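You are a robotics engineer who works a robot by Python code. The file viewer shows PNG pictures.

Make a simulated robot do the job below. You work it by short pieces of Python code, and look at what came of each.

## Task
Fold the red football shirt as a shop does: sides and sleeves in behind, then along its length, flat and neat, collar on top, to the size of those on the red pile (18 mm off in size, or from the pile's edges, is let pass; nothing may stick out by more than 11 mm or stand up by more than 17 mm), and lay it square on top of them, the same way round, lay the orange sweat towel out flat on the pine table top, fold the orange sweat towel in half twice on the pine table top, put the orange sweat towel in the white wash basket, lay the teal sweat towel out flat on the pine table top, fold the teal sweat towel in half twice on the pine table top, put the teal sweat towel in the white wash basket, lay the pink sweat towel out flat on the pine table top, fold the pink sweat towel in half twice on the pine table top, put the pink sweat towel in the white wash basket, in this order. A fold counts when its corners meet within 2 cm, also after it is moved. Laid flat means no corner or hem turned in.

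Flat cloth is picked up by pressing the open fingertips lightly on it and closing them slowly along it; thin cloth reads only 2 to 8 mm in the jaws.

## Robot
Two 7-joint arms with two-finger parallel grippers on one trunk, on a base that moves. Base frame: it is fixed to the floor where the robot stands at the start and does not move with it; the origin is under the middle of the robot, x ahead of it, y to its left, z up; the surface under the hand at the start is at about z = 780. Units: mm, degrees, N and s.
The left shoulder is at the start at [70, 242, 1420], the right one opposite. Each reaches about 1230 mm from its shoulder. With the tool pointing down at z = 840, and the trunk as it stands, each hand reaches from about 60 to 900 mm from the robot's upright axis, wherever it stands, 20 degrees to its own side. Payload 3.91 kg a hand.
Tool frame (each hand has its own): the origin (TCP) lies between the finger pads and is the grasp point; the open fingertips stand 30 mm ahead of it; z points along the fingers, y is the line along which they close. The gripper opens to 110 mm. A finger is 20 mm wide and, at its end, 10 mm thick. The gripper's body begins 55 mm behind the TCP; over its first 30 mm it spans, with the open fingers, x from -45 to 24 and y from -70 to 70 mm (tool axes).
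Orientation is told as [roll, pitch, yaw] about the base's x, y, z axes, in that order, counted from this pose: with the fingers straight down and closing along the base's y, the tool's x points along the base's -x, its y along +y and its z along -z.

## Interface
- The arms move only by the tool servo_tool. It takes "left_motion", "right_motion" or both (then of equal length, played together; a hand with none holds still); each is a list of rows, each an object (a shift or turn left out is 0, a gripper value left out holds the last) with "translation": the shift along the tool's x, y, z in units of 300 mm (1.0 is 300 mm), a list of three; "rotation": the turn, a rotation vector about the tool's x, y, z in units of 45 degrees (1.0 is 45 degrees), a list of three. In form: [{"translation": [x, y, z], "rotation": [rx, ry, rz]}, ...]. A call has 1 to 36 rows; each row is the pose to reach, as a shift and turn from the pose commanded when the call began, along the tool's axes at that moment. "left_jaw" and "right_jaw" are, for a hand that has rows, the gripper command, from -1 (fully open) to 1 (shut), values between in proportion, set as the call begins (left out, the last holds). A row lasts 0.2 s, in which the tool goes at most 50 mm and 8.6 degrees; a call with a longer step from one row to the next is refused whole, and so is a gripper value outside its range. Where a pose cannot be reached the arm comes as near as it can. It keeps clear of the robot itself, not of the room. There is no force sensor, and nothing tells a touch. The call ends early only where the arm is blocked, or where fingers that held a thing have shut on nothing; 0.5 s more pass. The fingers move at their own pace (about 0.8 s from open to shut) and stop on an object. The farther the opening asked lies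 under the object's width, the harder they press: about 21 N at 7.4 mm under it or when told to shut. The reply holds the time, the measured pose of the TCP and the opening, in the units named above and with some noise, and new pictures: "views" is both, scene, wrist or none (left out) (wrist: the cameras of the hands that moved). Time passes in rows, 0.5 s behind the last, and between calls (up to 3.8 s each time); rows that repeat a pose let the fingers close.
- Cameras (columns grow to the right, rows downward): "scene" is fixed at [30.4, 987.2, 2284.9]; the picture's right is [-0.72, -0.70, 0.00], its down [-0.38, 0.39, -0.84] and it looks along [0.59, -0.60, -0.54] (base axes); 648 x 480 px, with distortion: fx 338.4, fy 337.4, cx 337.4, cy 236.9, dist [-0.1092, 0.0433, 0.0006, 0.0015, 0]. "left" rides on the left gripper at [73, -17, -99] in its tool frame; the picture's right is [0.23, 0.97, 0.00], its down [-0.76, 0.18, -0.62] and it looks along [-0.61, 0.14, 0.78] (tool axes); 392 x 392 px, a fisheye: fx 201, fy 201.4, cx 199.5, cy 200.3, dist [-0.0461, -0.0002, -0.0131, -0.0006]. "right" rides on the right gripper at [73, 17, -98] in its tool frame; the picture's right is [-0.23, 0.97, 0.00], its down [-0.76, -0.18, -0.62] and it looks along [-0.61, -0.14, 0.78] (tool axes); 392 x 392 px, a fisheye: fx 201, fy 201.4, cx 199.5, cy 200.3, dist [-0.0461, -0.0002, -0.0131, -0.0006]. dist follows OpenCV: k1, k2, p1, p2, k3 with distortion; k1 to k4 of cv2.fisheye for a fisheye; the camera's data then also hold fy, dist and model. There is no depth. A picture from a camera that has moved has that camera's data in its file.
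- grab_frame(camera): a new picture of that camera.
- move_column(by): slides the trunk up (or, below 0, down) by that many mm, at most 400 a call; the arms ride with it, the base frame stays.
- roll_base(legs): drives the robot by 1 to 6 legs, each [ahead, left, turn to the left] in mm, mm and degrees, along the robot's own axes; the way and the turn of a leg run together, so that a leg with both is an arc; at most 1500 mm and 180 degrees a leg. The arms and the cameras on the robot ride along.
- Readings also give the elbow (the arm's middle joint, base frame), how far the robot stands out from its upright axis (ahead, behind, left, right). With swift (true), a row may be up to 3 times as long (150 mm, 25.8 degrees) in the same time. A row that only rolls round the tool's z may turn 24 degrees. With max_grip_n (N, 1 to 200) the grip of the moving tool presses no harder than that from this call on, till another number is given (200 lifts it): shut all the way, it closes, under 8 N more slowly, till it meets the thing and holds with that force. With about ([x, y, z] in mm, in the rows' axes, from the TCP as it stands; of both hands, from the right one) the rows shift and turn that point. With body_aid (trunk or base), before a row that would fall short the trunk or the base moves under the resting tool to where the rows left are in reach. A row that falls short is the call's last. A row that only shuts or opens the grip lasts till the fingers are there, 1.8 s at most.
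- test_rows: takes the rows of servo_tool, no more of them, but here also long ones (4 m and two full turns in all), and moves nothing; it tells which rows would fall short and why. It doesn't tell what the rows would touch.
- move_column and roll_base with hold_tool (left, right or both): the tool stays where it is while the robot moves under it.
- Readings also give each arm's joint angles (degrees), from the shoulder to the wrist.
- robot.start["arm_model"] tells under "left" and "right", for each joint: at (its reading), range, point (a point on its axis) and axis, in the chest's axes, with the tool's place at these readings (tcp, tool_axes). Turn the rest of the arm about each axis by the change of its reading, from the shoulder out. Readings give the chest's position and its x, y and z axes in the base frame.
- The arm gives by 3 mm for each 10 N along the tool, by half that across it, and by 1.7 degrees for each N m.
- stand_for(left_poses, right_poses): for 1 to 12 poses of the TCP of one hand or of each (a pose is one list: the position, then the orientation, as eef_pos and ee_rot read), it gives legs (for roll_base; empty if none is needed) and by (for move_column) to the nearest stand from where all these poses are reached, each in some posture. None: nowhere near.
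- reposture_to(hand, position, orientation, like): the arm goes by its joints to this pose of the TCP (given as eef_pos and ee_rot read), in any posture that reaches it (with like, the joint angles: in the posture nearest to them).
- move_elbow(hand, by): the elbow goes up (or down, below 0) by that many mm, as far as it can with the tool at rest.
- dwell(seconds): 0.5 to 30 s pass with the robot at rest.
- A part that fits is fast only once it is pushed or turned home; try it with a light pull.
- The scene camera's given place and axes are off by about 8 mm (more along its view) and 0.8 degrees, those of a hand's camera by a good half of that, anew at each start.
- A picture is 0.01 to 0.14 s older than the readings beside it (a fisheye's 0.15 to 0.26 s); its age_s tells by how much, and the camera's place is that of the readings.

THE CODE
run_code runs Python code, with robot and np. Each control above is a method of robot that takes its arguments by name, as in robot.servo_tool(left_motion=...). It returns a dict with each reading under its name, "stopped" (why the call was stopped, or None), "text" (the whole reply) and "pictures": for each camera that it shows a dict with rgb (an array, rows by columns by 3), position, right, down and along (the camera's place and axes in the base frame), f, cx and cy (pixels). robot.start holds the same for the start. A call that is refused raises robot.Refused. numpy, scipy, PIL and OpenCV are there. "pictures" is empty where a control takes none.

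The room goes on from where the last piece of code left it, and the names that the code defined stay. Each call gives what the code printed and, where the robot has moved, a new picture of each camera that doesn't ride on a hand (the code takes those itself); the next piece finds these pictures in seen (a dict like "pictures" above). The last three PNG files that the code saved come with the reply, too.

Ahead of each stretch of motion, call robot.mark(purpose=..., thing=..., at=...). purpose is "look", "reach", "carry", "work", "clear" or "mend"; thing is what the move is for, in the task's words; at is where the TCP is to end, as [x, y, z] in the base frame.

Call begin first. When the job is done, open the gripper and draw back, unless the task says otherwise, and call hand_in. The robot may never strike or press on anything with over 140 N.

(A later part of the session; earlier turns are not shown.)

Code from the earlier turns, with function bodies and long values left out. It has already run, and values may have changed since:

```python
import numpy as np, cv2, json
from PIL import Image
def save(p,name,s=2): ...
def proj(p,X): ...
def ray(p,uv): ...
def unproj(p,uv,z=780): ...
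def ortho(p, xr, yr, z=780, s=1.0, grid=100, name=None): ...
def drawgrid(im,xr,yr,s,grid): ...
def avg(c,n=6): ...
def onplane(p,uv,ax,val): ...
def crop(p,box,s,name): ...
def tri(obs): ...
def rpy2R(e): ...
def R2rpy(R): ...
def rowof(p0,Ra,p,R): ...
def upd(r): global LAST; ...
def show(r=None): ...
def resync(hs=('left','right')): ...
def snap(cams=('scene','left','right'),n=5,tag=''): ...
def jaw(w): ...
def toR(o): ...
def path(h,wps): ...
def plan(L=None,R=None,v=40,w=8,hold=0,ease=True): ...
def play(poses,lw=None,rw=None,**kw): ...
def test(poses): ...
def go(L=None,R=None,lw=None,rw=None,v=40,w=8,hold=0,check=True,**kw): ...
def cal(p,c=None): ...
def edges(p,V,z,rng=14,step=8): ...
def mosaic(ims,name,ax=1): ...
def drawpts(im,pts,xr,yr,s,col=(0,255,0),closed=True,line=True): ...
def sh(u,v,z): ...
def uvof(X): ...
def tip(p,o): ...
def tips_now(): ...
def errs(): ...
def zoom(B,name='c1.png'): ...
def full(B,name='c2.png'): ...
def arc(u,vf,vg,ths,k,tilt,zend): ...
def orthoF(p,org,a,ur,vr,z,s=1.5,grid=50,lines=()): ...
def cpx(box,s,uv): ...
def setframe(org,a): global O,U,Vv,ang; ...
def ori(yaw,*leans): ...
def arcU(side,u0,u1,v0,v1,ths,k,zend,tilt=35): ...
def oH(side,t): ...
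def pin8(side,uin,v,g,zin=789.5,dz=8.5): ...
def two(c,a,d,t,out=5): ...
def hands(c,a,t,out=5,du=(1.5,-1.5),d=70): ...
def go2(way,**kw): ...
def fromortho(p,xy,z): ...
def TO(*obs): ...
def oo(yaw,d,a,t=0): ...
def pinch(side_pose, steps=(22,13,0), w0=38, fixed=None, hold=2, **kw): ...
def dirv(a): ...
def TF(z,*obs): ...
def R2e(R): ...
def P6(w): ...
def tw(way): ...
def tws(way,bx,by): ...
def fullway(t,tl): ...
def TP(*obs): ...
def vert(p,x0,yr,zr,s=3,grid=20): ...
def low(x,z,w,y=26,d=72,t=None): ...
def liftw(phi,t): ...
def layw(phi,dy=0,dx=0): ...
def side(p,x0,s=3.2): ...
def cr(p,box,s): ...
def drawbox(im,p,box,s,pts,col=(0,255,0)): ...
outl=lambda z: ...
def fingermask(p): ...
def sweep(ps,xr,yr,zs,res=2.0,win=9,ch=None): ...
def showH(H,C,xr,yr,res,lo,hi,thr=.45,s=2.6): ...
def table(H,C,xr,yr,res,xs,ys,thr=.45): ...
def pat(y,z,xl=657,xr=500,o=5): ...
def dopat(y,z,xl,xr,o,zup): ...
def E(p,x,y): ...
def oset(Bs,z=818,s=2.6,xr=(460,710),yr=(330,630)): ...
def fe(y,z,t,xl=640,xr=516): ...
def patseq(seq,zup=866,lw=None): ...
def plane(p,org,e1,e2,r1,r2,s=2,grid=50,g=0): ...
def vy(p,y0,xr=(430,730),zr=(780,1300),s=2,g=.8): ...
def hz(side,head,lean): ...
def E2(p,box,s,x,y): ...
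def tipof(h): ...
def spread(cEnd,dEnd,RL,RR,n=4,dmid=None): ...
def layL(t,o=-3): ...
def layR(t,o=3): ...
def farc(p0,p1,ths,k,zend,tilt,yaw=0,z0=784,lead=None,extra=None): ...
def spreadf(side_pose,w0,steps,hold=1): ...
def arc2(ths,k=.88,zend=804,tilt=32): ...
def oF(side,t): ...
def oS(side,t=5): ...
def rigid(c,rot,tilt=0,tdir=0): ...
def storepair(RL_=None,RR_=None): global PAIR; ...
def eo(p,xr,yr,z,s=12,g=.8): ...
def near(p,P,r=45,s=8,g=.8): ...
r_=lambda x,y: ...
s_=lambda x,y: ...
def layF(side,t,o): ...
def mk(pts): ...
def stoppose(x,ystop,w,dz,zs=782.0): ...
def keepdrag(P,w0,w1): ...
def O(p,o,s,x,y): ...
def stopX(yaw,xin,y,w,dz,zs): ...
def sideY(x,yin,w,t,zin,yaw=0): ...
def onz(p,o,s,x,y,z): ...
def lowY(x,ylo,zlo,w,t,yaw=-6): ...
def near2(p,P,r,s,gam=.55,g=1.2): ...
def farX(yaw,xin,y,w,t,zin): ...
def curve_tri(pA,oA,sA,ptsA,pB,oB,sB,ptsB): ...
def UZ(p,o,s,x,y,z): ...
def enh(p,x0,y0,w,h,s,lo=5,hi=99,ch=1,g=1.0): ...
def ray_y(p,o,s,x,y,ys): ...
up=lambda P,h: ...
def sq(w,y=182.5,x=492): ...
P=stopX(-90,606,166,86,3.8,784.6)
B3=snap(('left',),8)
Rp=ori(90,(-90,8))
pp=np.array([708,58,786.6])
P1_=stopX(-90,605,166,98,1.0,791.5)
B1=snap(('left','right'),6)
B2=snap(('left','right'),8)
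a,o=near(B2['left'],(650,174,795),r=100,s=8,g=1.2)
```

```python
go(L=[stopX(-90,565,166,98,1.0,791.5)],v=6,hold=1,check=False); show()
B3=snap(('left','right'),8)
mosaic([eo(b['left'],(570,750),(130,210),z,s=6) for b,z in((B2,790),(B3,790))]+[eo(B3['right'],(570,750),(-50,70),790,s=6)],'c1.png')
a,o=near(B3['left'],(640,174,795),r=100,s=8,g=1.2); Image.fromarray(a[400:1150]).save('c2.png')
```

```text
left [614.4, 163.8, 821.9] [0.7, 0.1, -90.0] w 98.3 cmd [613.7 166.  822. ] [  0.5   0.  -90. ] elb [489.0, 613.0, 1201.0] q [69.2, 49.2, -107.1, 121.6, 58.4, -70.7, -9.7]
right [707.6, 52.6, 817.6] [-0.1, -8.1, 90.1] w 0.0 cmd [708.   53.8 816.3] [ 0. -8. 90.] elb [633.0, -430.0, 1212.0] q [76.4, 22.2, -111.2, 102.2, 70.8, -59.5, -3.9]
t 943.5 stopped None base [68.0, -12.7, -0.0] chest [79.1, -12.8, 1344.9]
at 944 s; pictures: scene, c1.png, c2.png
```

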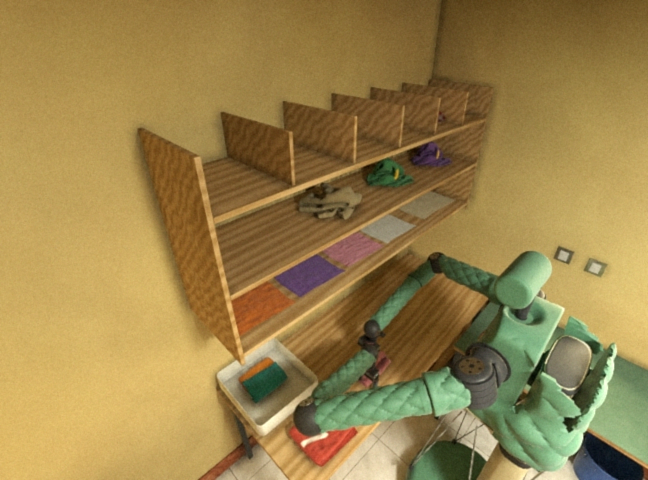

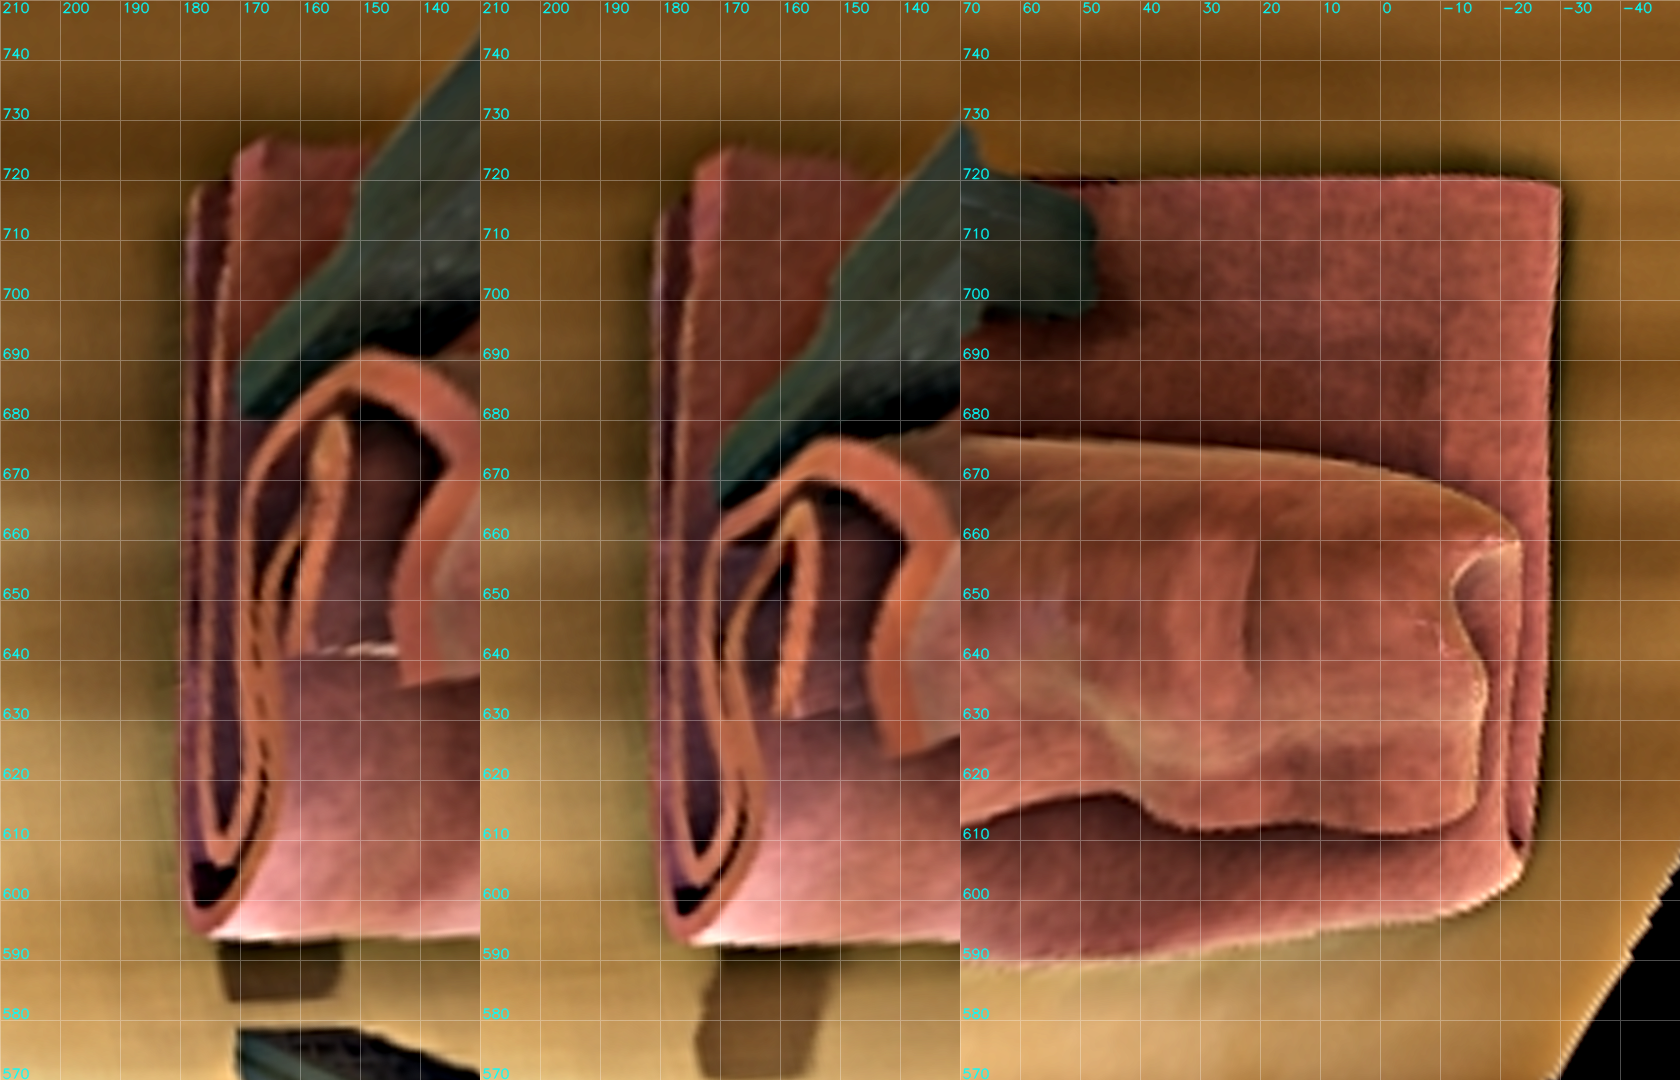

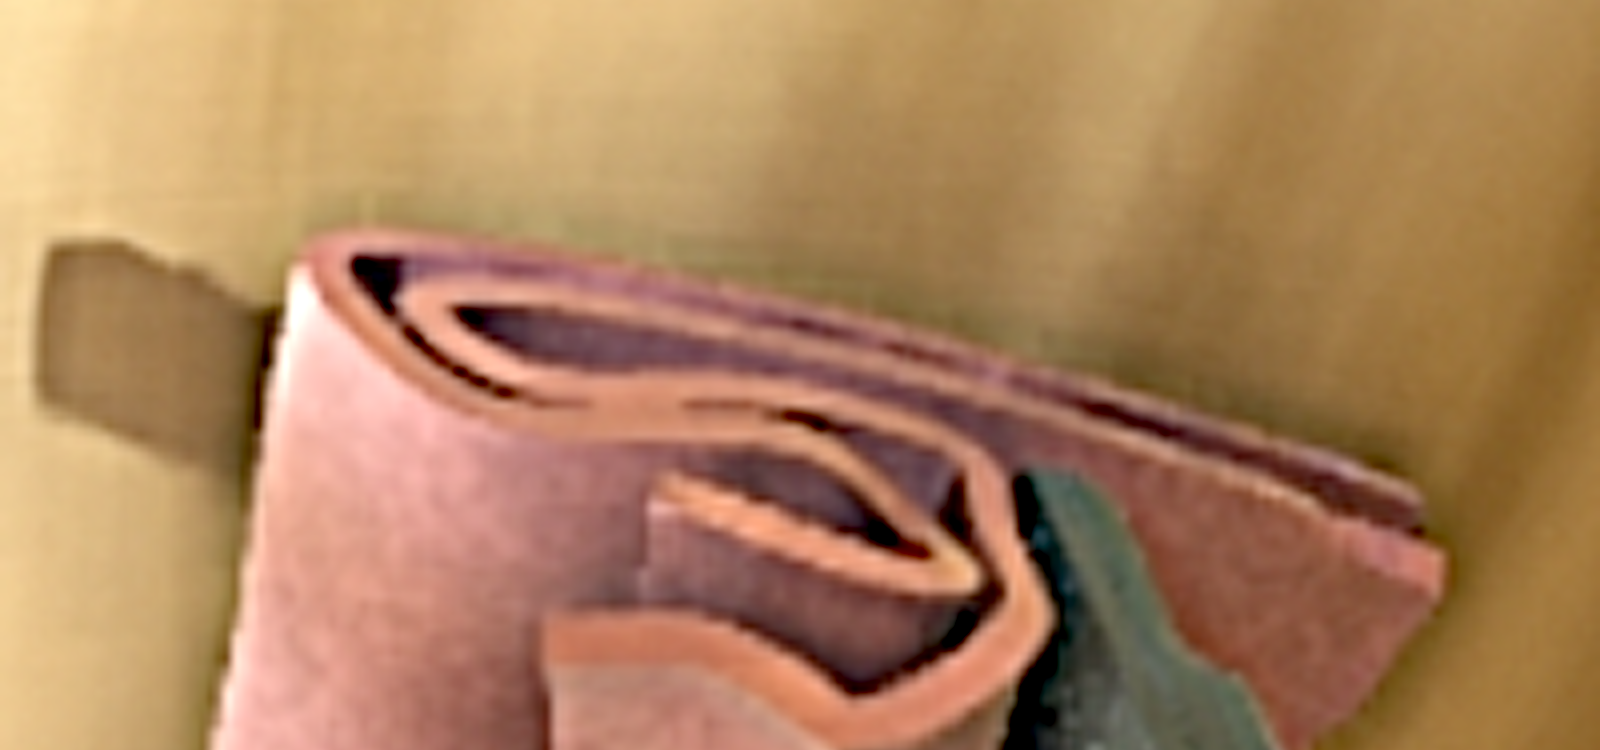

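```python
go(L=[farX(-90,660,166,98,16,793.5),farX(-90,658,166,98,30,795.3)],v=14,w=7,check=True)
go(L=[farX(-90,658,166,72,31,795.3)],lw=72,v=14,check=False)
go(L=[farX(-90,658,166,46,32,795.3)],lw=46,v=14,check=False)
B1=snap(('left',),4)
go(L=[farX(-90,658,166,46,7,790)],w=6,v=10,hold=1,check=False); show()
B2=snap(('left','right'),8)
mosaic([eo(b['left'],(570,750),(130,210),z,s=6) for b,z in((B1,790),(B2,790))]+[eo(B2['right'],(570,750),(-50,70),790,s=6)],'c1.png')
a,o=near(B2['left'],(650,174,795),r=100,s=8,g=1.2); Image.fromarray(a[400:1150]).save('c2.png')
```

```text
left [639.4, 163.2, 823.5] [-7.0, -0.2, -89.9] w 46.2 cmd [638.8 166.  822.6] [ -7.   0. -90.] elb [506.0, 600.0, 1210.0] q [71.2, 47.3, -106.7, 116.0, 70.3, -71.0, -16.6]
right [707.5, 52.7, 817.6] [-0.1, -8.1, 90.1] w 0.0 cmd [708.   53.8 816.3] [ 0. -8. 90.] elb [633.0, -430.0, 1213.0] q [76.4, 22.2, -111.2, 102.2, 70.7, -59.5, -3.9]
t 948.1 stopped None base [68.0, -12.7, -0.0] chest [79.2, -12.9, 1345.9]
at 948 s; pictures: scene, c1.png, c2.png
```

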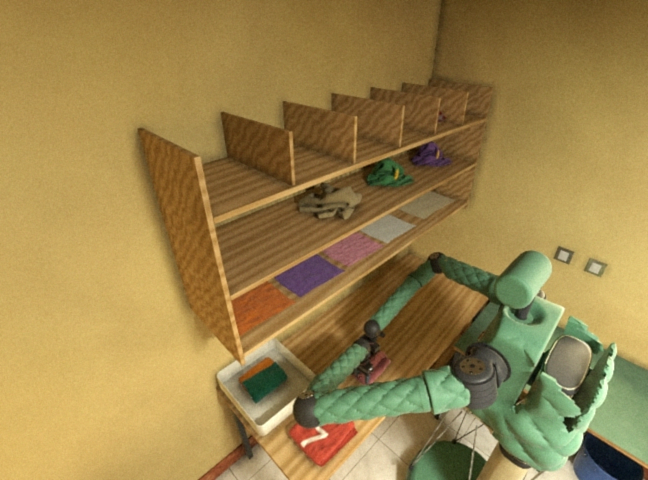

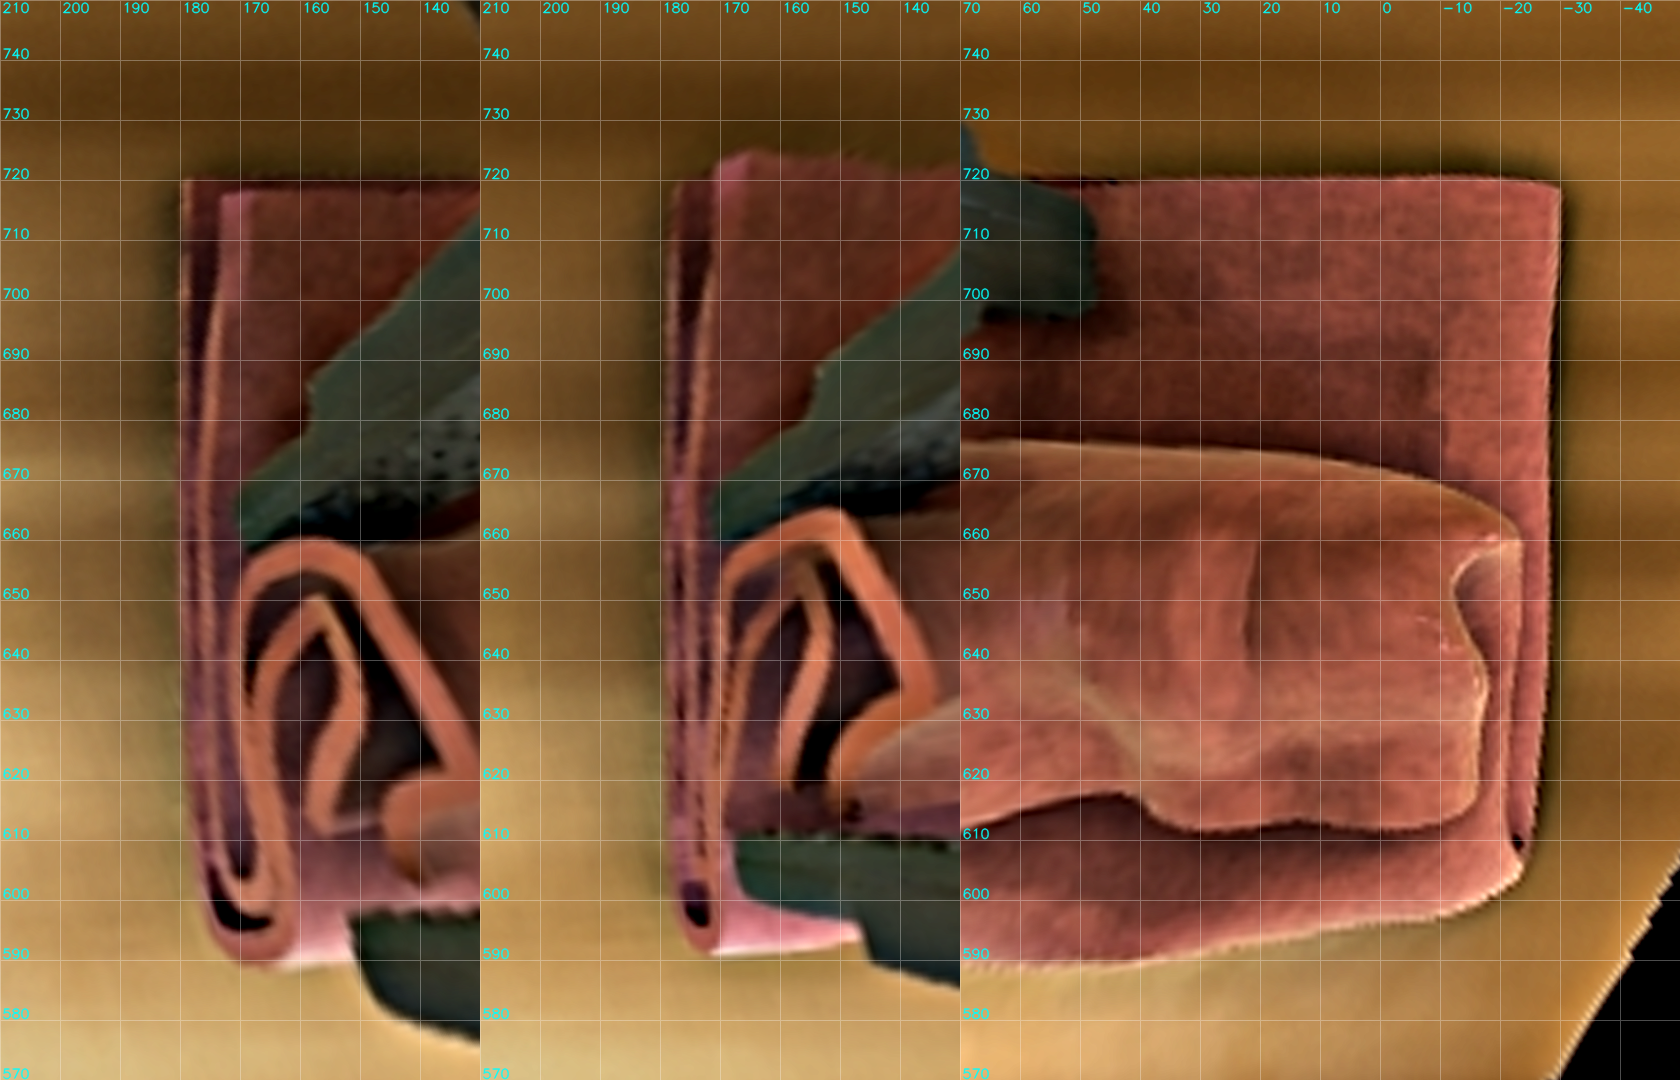

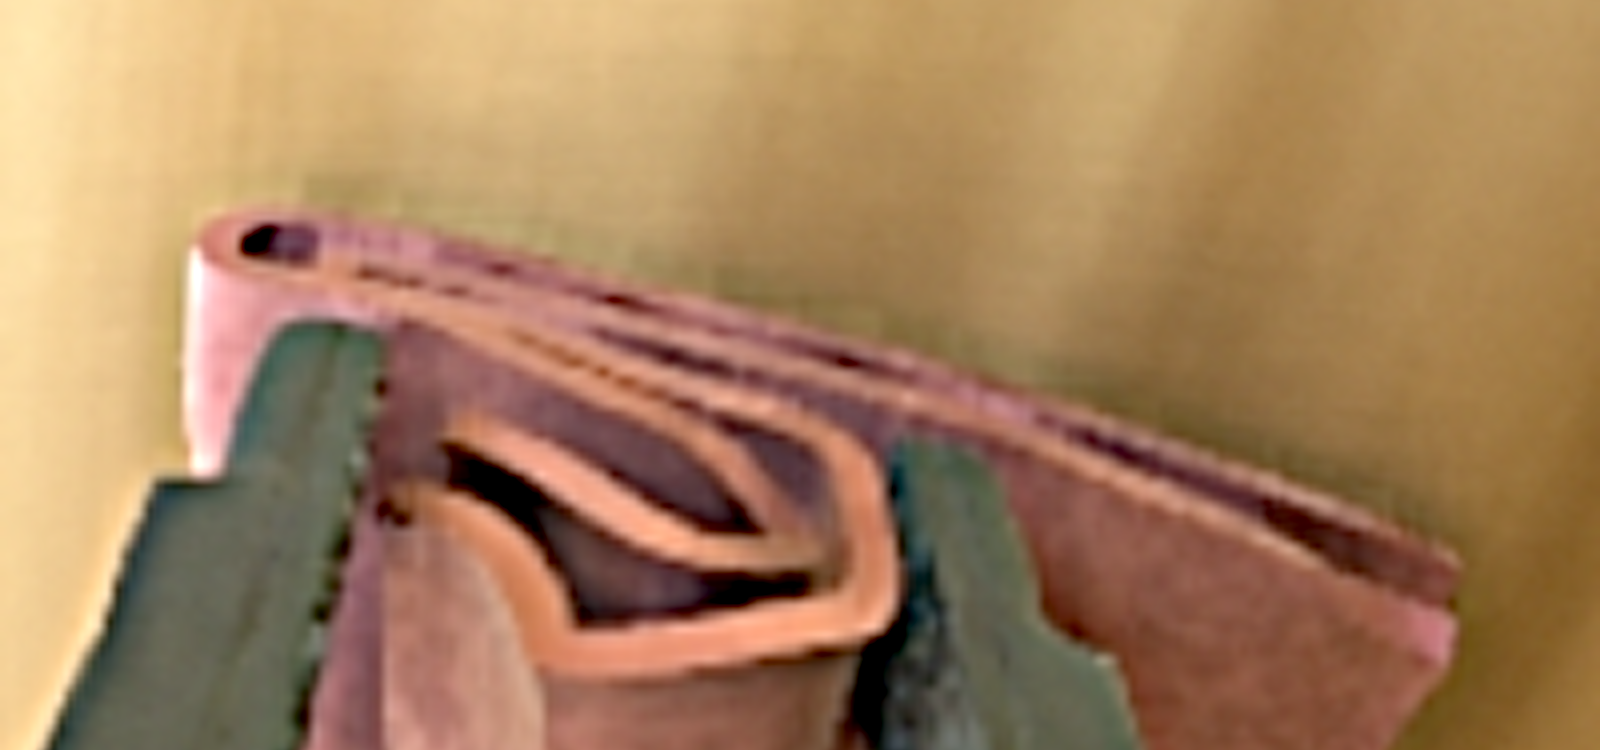

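```python
for w_,t_ in ((34,10),(22,14)):
    go(L=[farX(-90,657,166,w_,t_,791.3)],lw=w_,v=10,check=False)
go(L=[farX(-90,657,166,12,16,791.5)],lw=0,v=10,hold=1,check=False); show()
B1=snap(('left','right'),8)
mosaic([eo(B1['left'],(570,750),(130,210),790,s=6),eo(B1['right'],(570,750),(-50,70),790,s=6)],'c1.png')
a,o=near(B1['left'],(650,174,795),r=100,s=8,g=1.2); Image.fromarray(a[400:1150]).save('c2.png')
```

```text
left [660.2, 163.1, 823.3] [-16.2, -0.1, -89.9] w 12.2 cmd [659.5 166.  822. ] [-16.   0. -90.] elb [520.0, 585.0, 1208.0] q [71.4, 45.1, -105.2, 109.6, 82.0, -74.5, -24.0]
right [707.6, 52.6, 817.6] [-0.1, -8.1, 90.1] w 0.0 cmd [708.   53.8 816.3] [ 0. -8. 90.] elb [633.0, -430.0, 1213.0] q [76.4, 22.1, -111.2, 102.2, 70.7, -59.5, -3.9]
t 950.7 stopped None base [68.0, -12.7, -0.0] chest [79.5, -13.1, 1345.9]
at 951 s; pictures: scene, c1.png, c2.png
```

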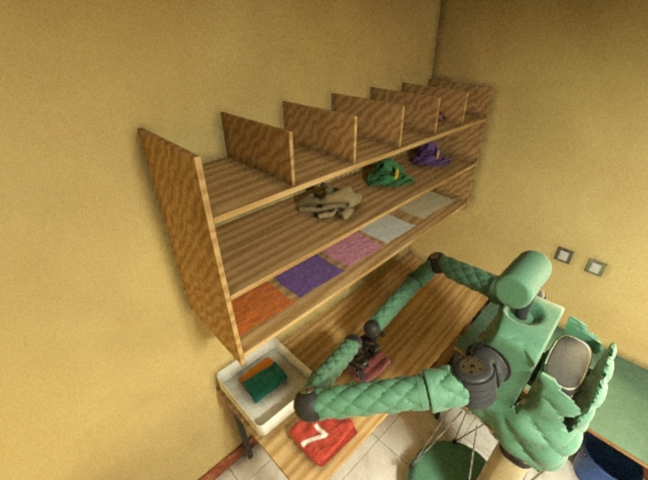

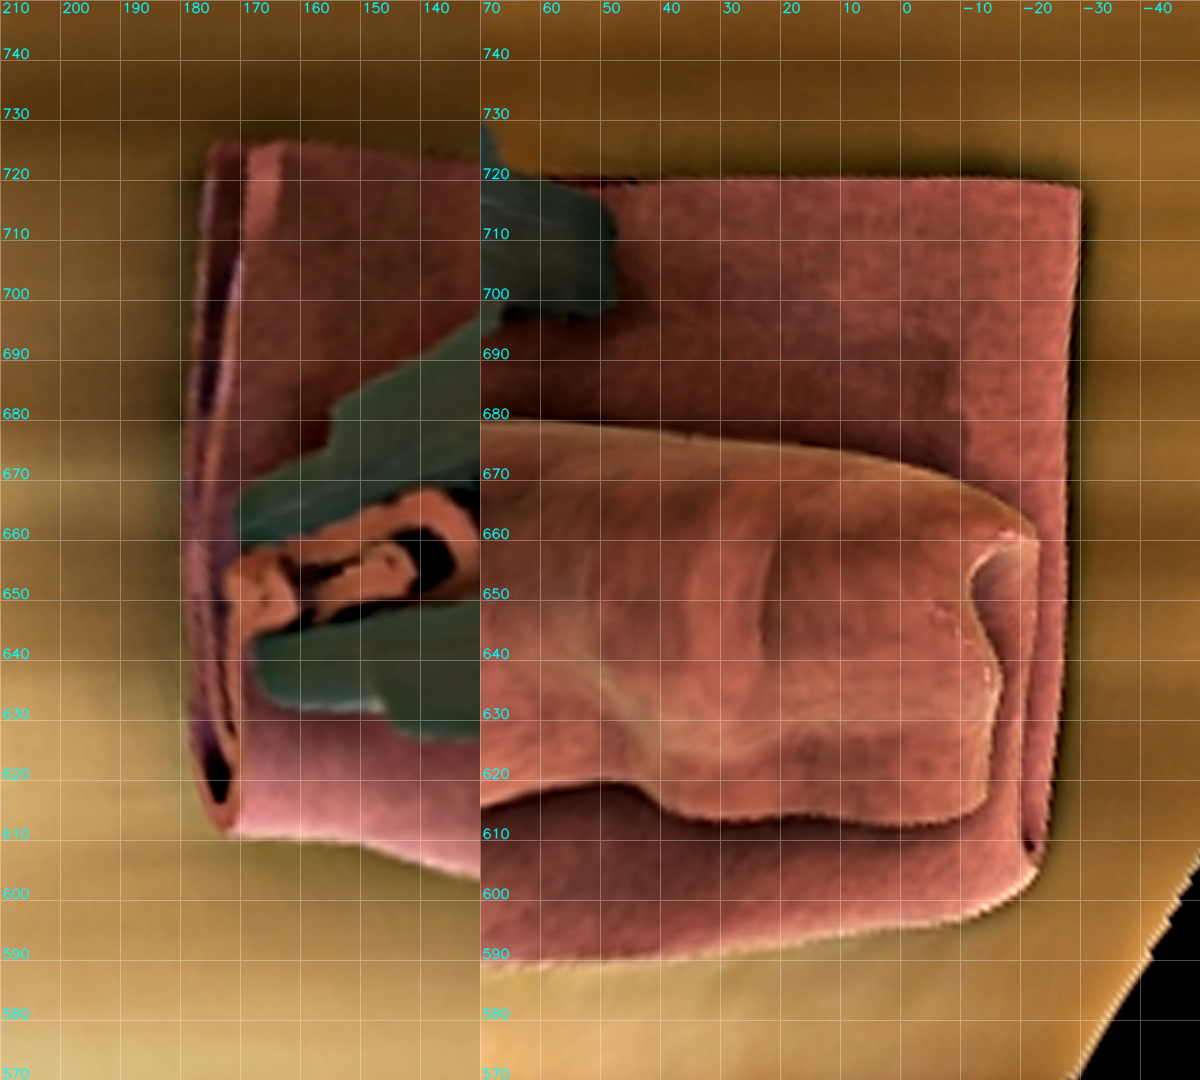

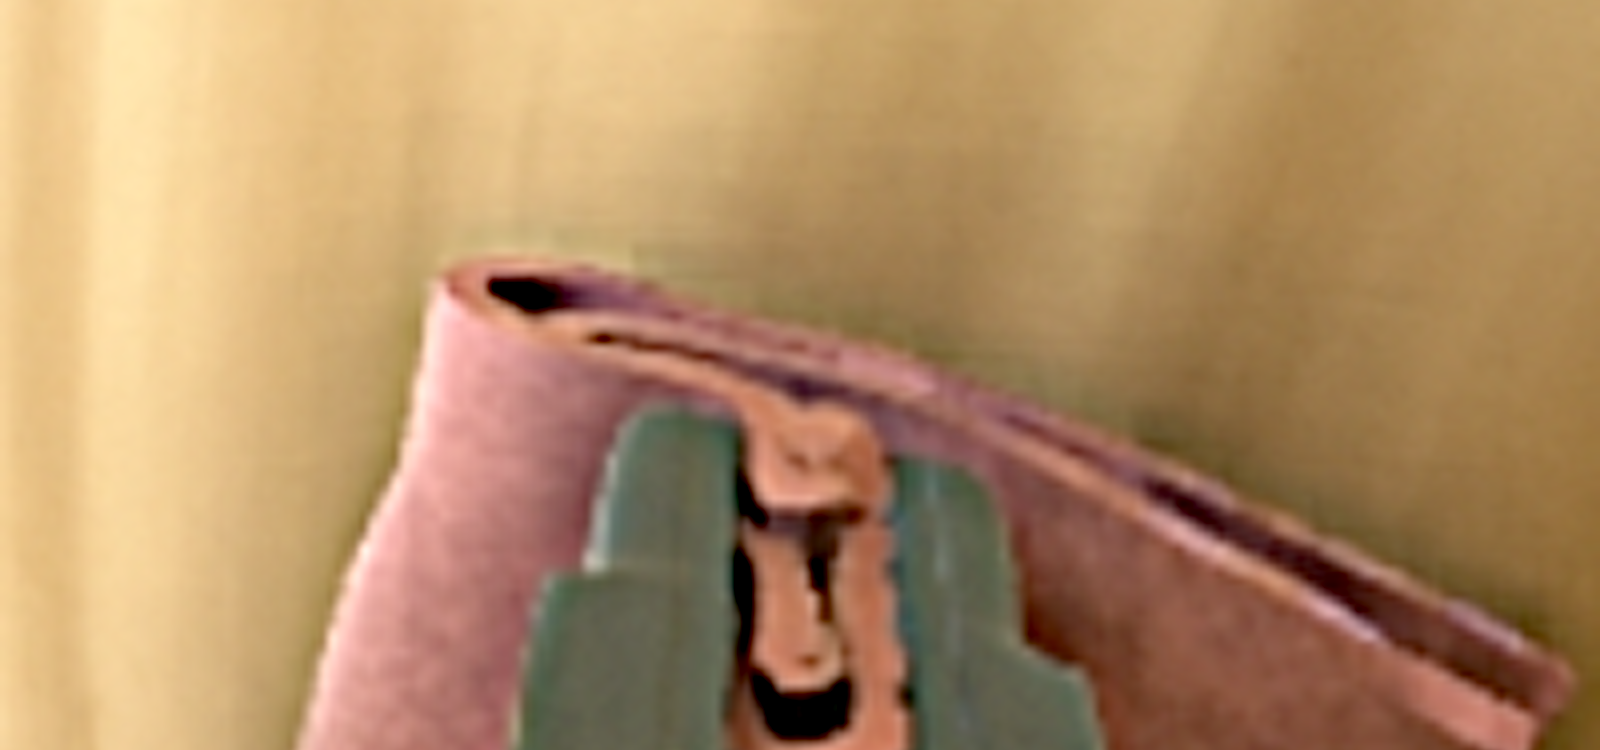

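```python
go(L=[farX(-90,648,166,12,20,801),farX(-90,625,166,12,26,807),farX(-90,607,166,12,32,804)],v=10,w=5,hold=1); show()
B2=snap(('left','right'),8)
mosaic([eo(B2['left'],(560,750),(100,210),790,s=6),eo(B2['right'],(560,750),(-50,70),790,s=6)],'c1.png')
a,o=near(B2['left'],(640,174,795),r=100,s=8,g=1.2); Image.fromarray(a[400:1150]).save('c2.png'); print(cal(B2['left'])['position'])
```

```text
left [618.6, 163.4, 832.8] [-31.8, 0.0, -89.8] w 11.6 cmd [617.8 166.  832.6] [-32.   0. -90.] elb [521.0, 581.0, 1200.0] q [70.4, 44.6, -104.8, 108.1, 96.0, -81.3, -27.8]
right [707.6, 52.7, 817.6] [-0.1, -8.1, 90.1] w 0.0 cmd [708.   53.8 816.3] [ 0. -8. 90.] elb [633.0, -430.0, 1213.0] q [76.4, 22.2, -111.2, 102.2, 70.7, -59.5, -3.9]
t 952.3 stopped None base [68.0, -12.7, -0.0] chest [79.9, -13.1, 1345.7]
[655.54176823 236.98360529 925.0503157 ]
at 952 s; pictures: scene, c1.png, c2.png
```

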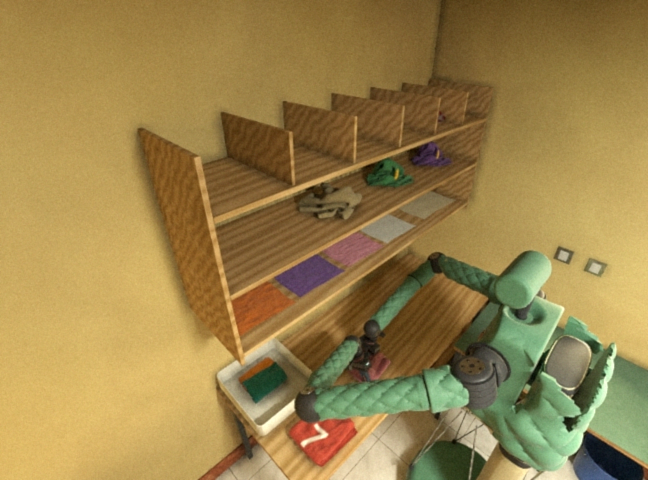

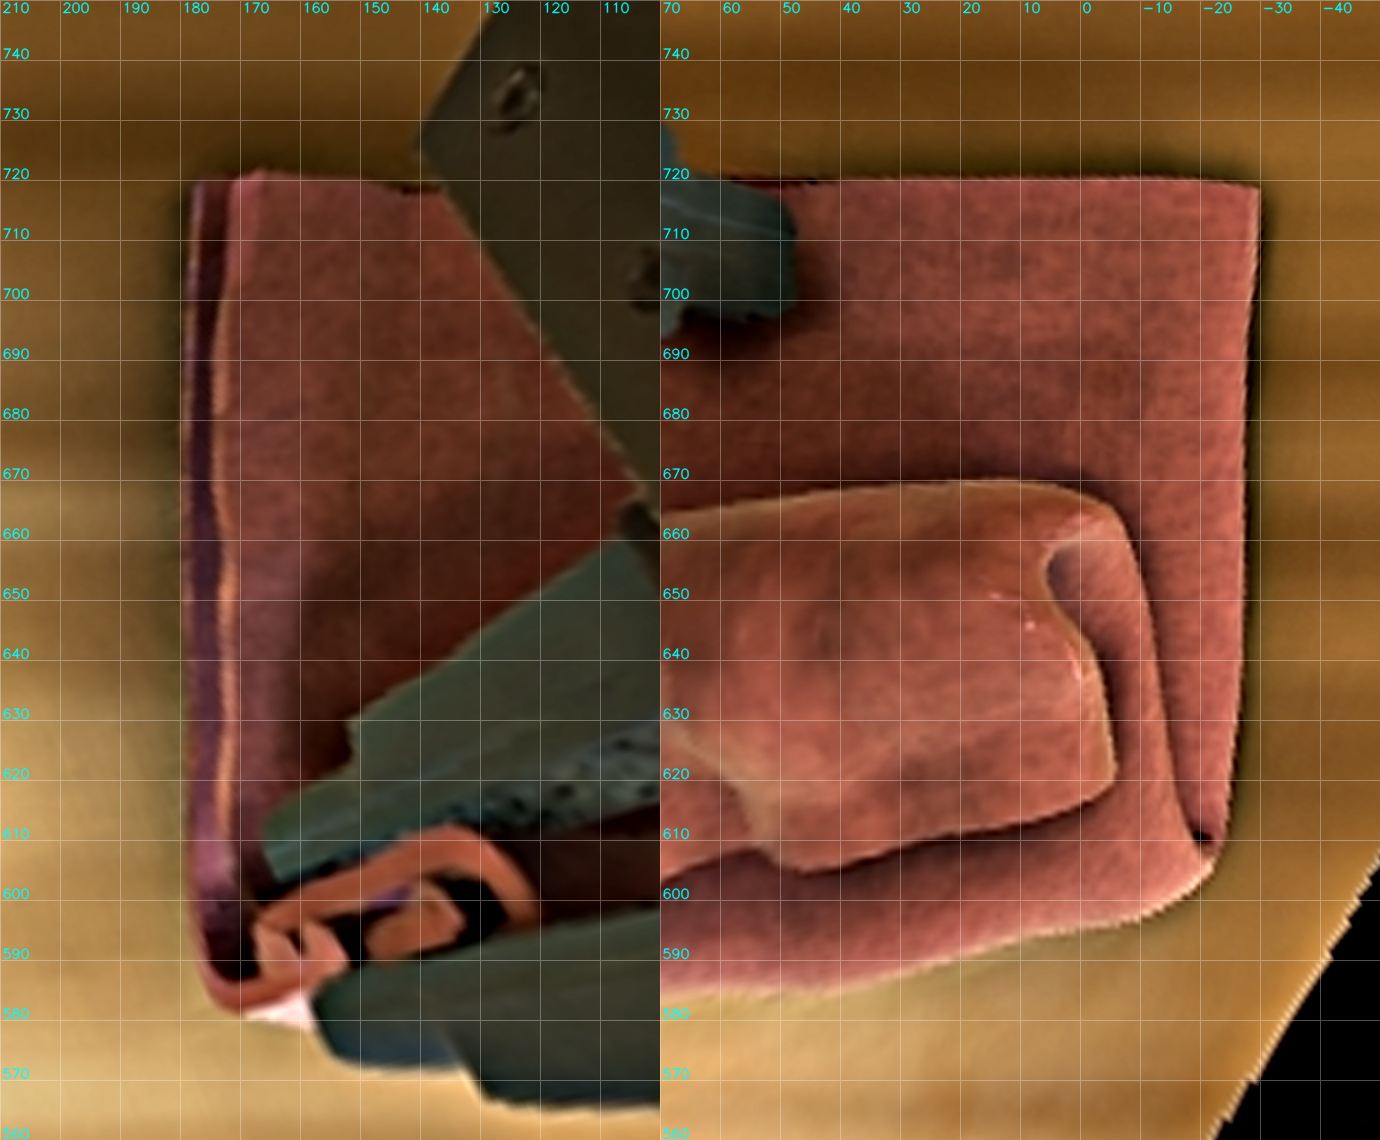

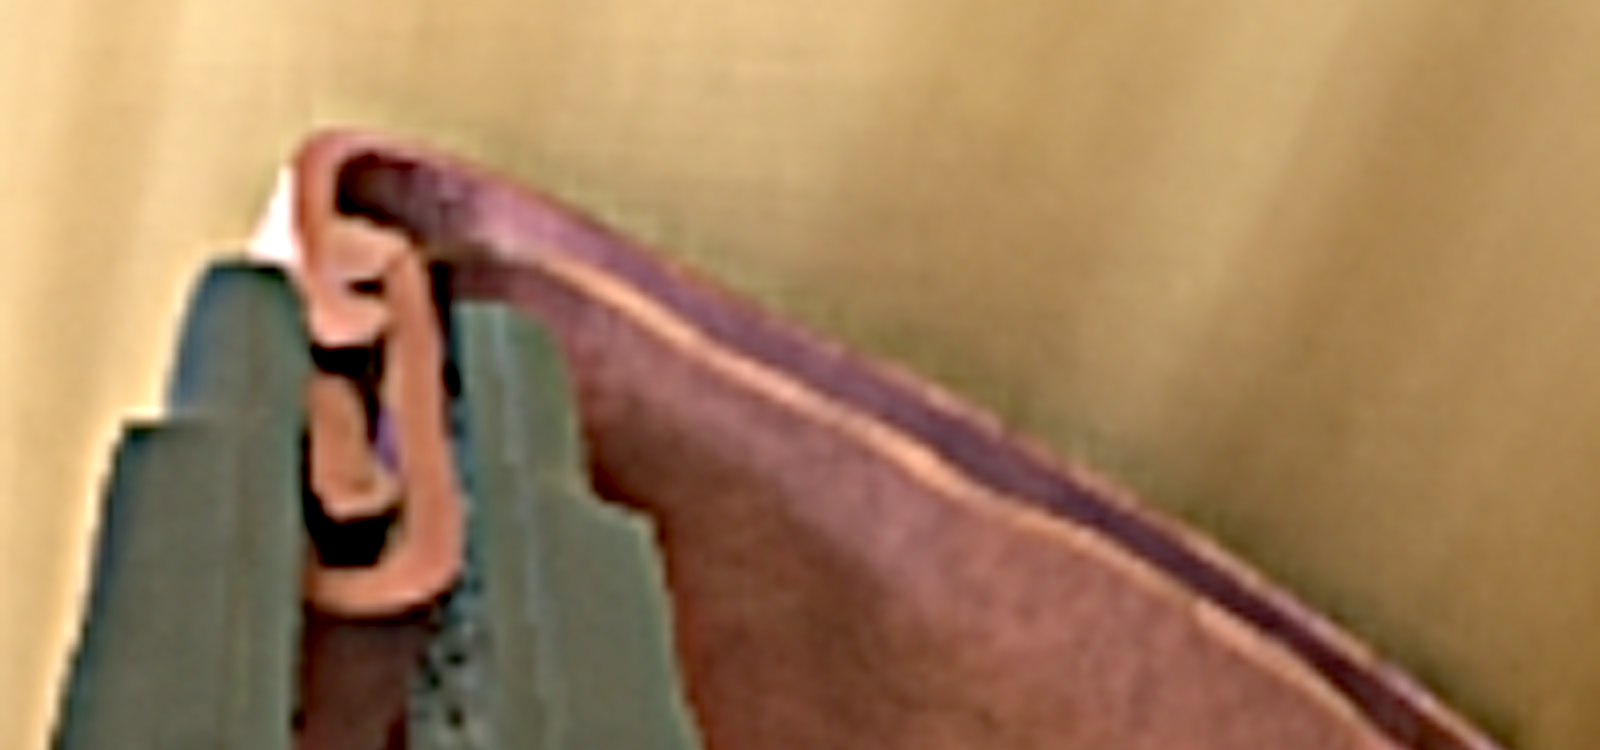

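```python
go(L=[farX(-90,636,166,40,22,797)],lw=40,v=12,w=6,check=False)
go(L=[farX(-90,682,166,84,8,797)],lw=84,v=14,w=6,hold=1,check=False); show()
B2=snap(('left','right'),8)
mosaic([eo(B2['left'],(560,750),(100,210),790,s=6),eo(B2['right'],(560,750),(-50,70),790,s=6)],'c1.png')
a,o=near(B2['left'],(640,174,795),r=100,s=8,g=1.2); Image.fromarray(a[400:1250]).save('c2.png'); print(cal(B2['left'])['position'])
```

```text
left [645.5, 163.6, 833.0] [-7.9, 0.2, -89.8] w 84.5 cmd [644.6 166.  832.6] [ -8.   0. -90.] elb [509.0, 599.0, 1216.0] q [72.2, 47.1, -106.5, 115.6, 72.4, -72.0, -17.3]
right [707.6, 52.6, 817.6] [-0.1, -8.1, 90.1] w 0.0 cmd [708.   53.8 816.3] [ 0. -8. 90.] elb [633.0, -430.0, 1213.0] q [76.4, 22.2, -111.2, 102.2, 70.7, -59.5, -3.9]
t 954.3 stopped None base [68.0, -12.7, -0.0] chest [79.5, -12.9, 1345.8]
[641.83333246 236.68966859 932.59888563]
at 954 s; pictures: scene, c1.png, c2.png
```

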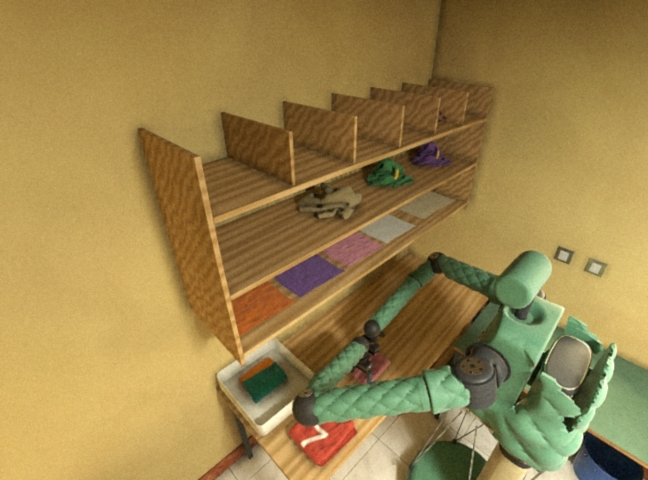

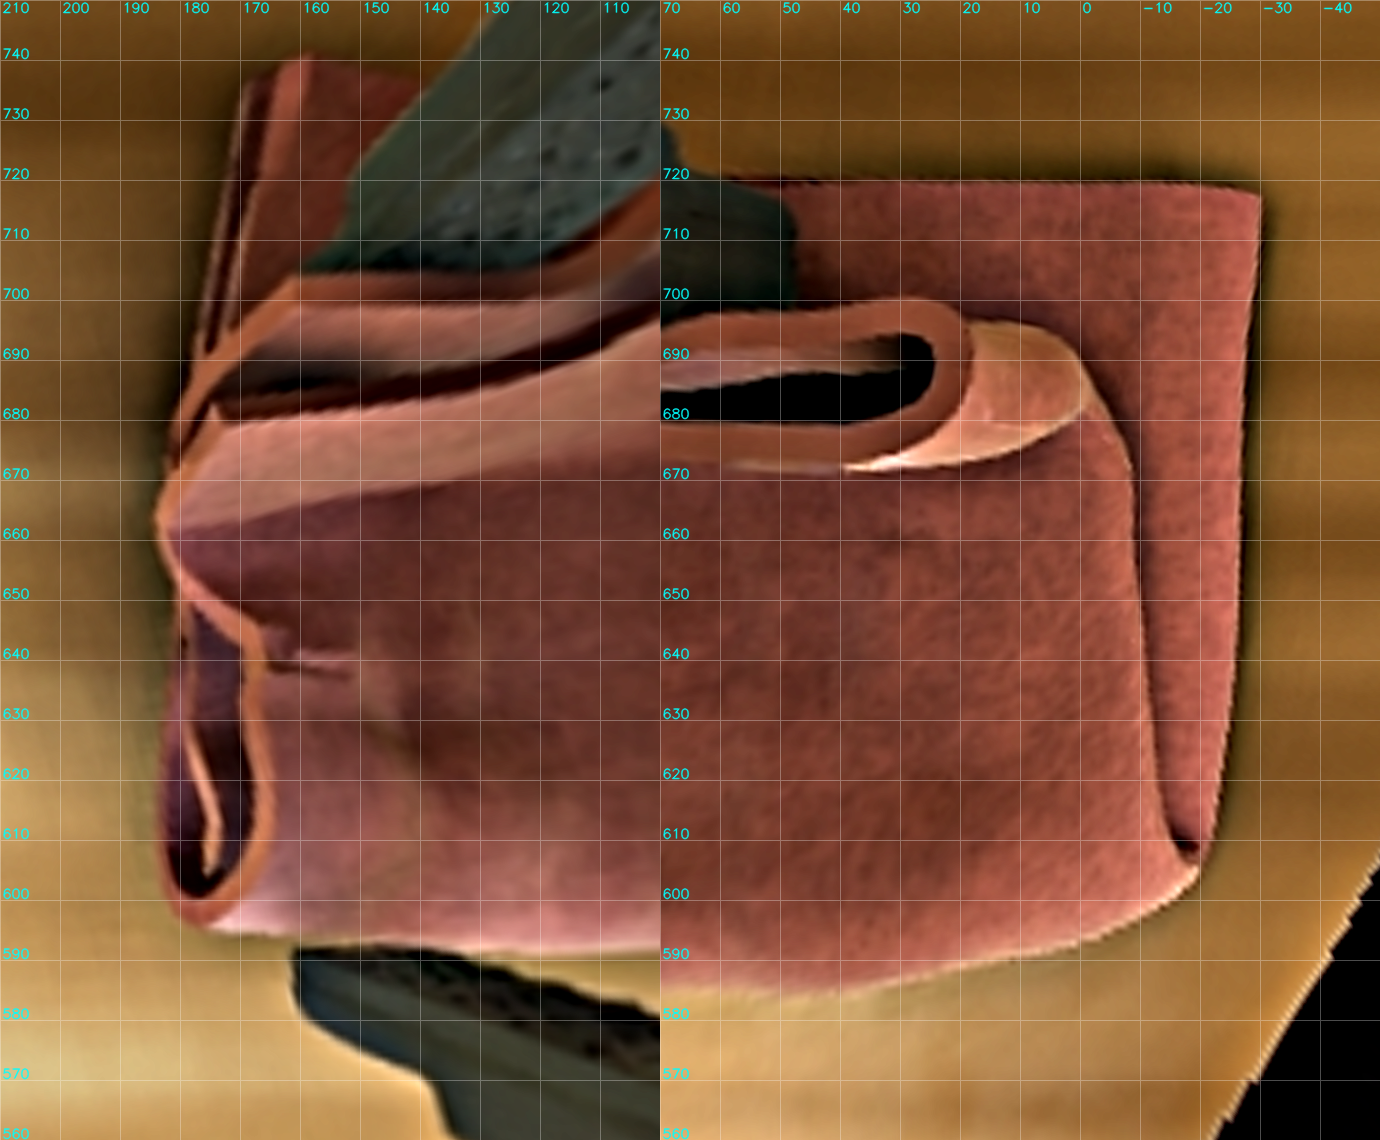

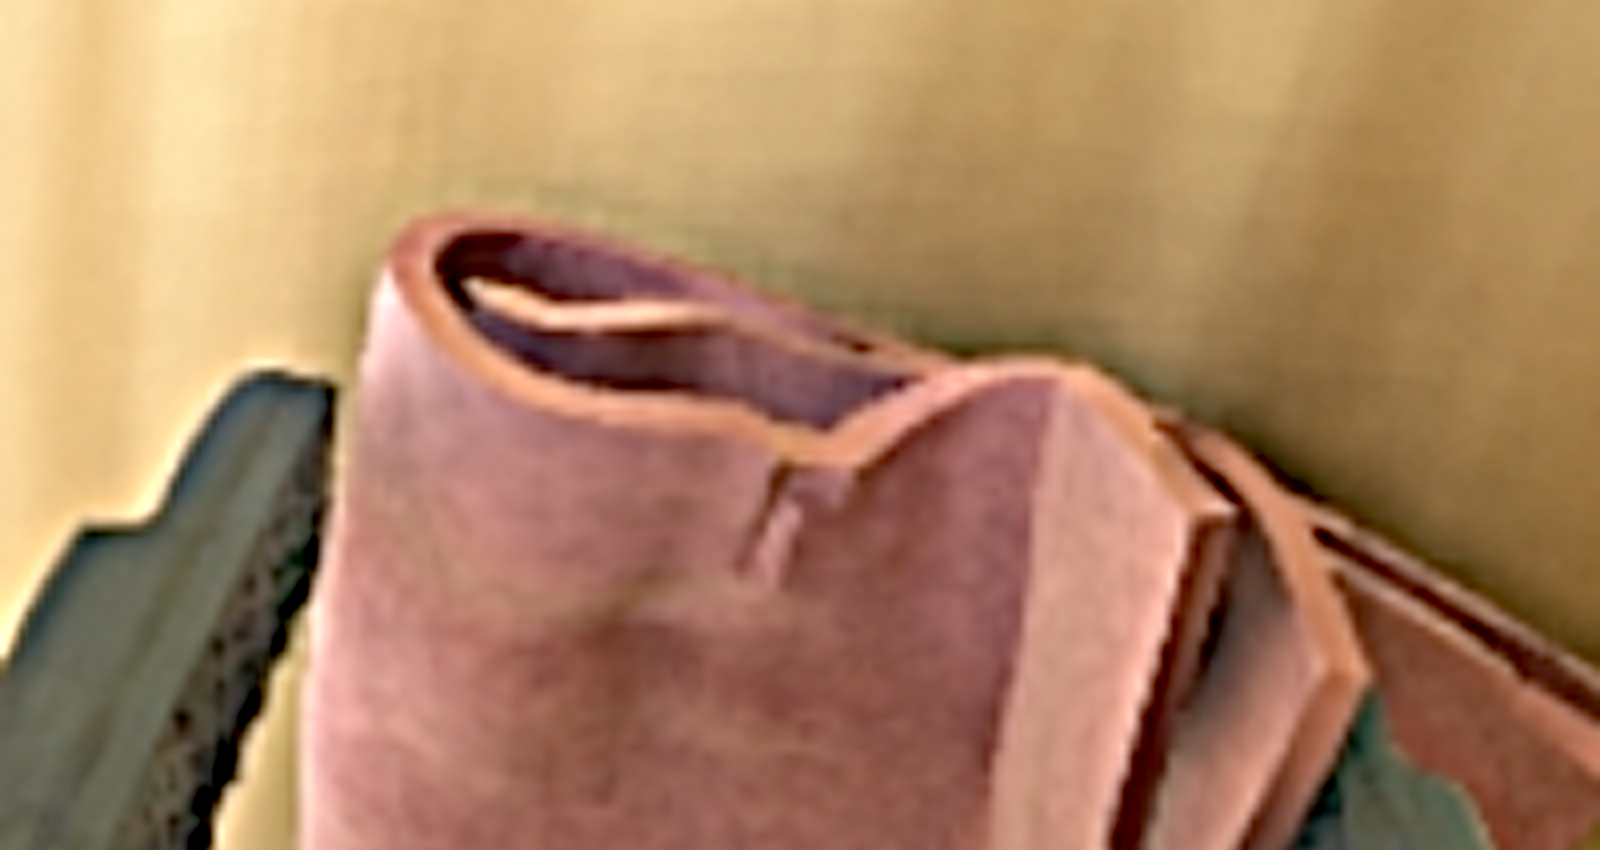

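```python
robot.mark(purpose='clear',thing='pink sweat towel',at=[705,160,885])
go(L=[farX(-90,685,166,84,9,808),farX(-90,705,166,84,12,828),farX(-90,742,166,84,14,845)],
   R=[tip(pp+[2,0,12],Rp),tip(pp+[22,-4,28],Rp),tip(pp+[48,-20,55],ori(90,(-90,4)))],v=16,w=6,hold=1); show()
B2=snap(('left','right'),8)
mosaic([eo(B2['left'],(560,770),(100,210),793,s=5),eo(B2['right'],(560,770),(-50,100),793,s=5)],'c1.png')
a,o=near(B2['left'],(665,174,795),r=85,s=9,g=1.2); Image.fromarray(a[350:1200]).save('c2.png'); print(cal(B2['left'])['position'],cal(B2['right'])['position'])
```

```text
left [708.9, 163.5, 884.6] [-13.9, -0.3, -89.8] w 84.5 cmd [708.5 166.  884.3] [-14.   0. -90.] elb [530.0, 585.0, 1241.0] q [76.1, 45.2, -102.9, 108.8, 85.4, -77.4, -25.7]
right [755.3, 33.6, 871.2] [-0.1, -4.1, 90.0] w 0.0 cmd [756.   35.9 871.5] [ 0. -4. 90.] elb [641.0, -434.0, 1256.0] q [81.2, 22.6, -110.0, 100.5, 77.0, -64.6, -8.4]
t 956.7 stopped None base [68.0, -12.7, -0.0] chest [80.7, -13.0, 1346.1]
[715.62957216 237.58006822 983.51895833] [738.20916194 -50.26541544 973.24252523]
at 957 s; pictures: scene, c1.png, c2.png
```

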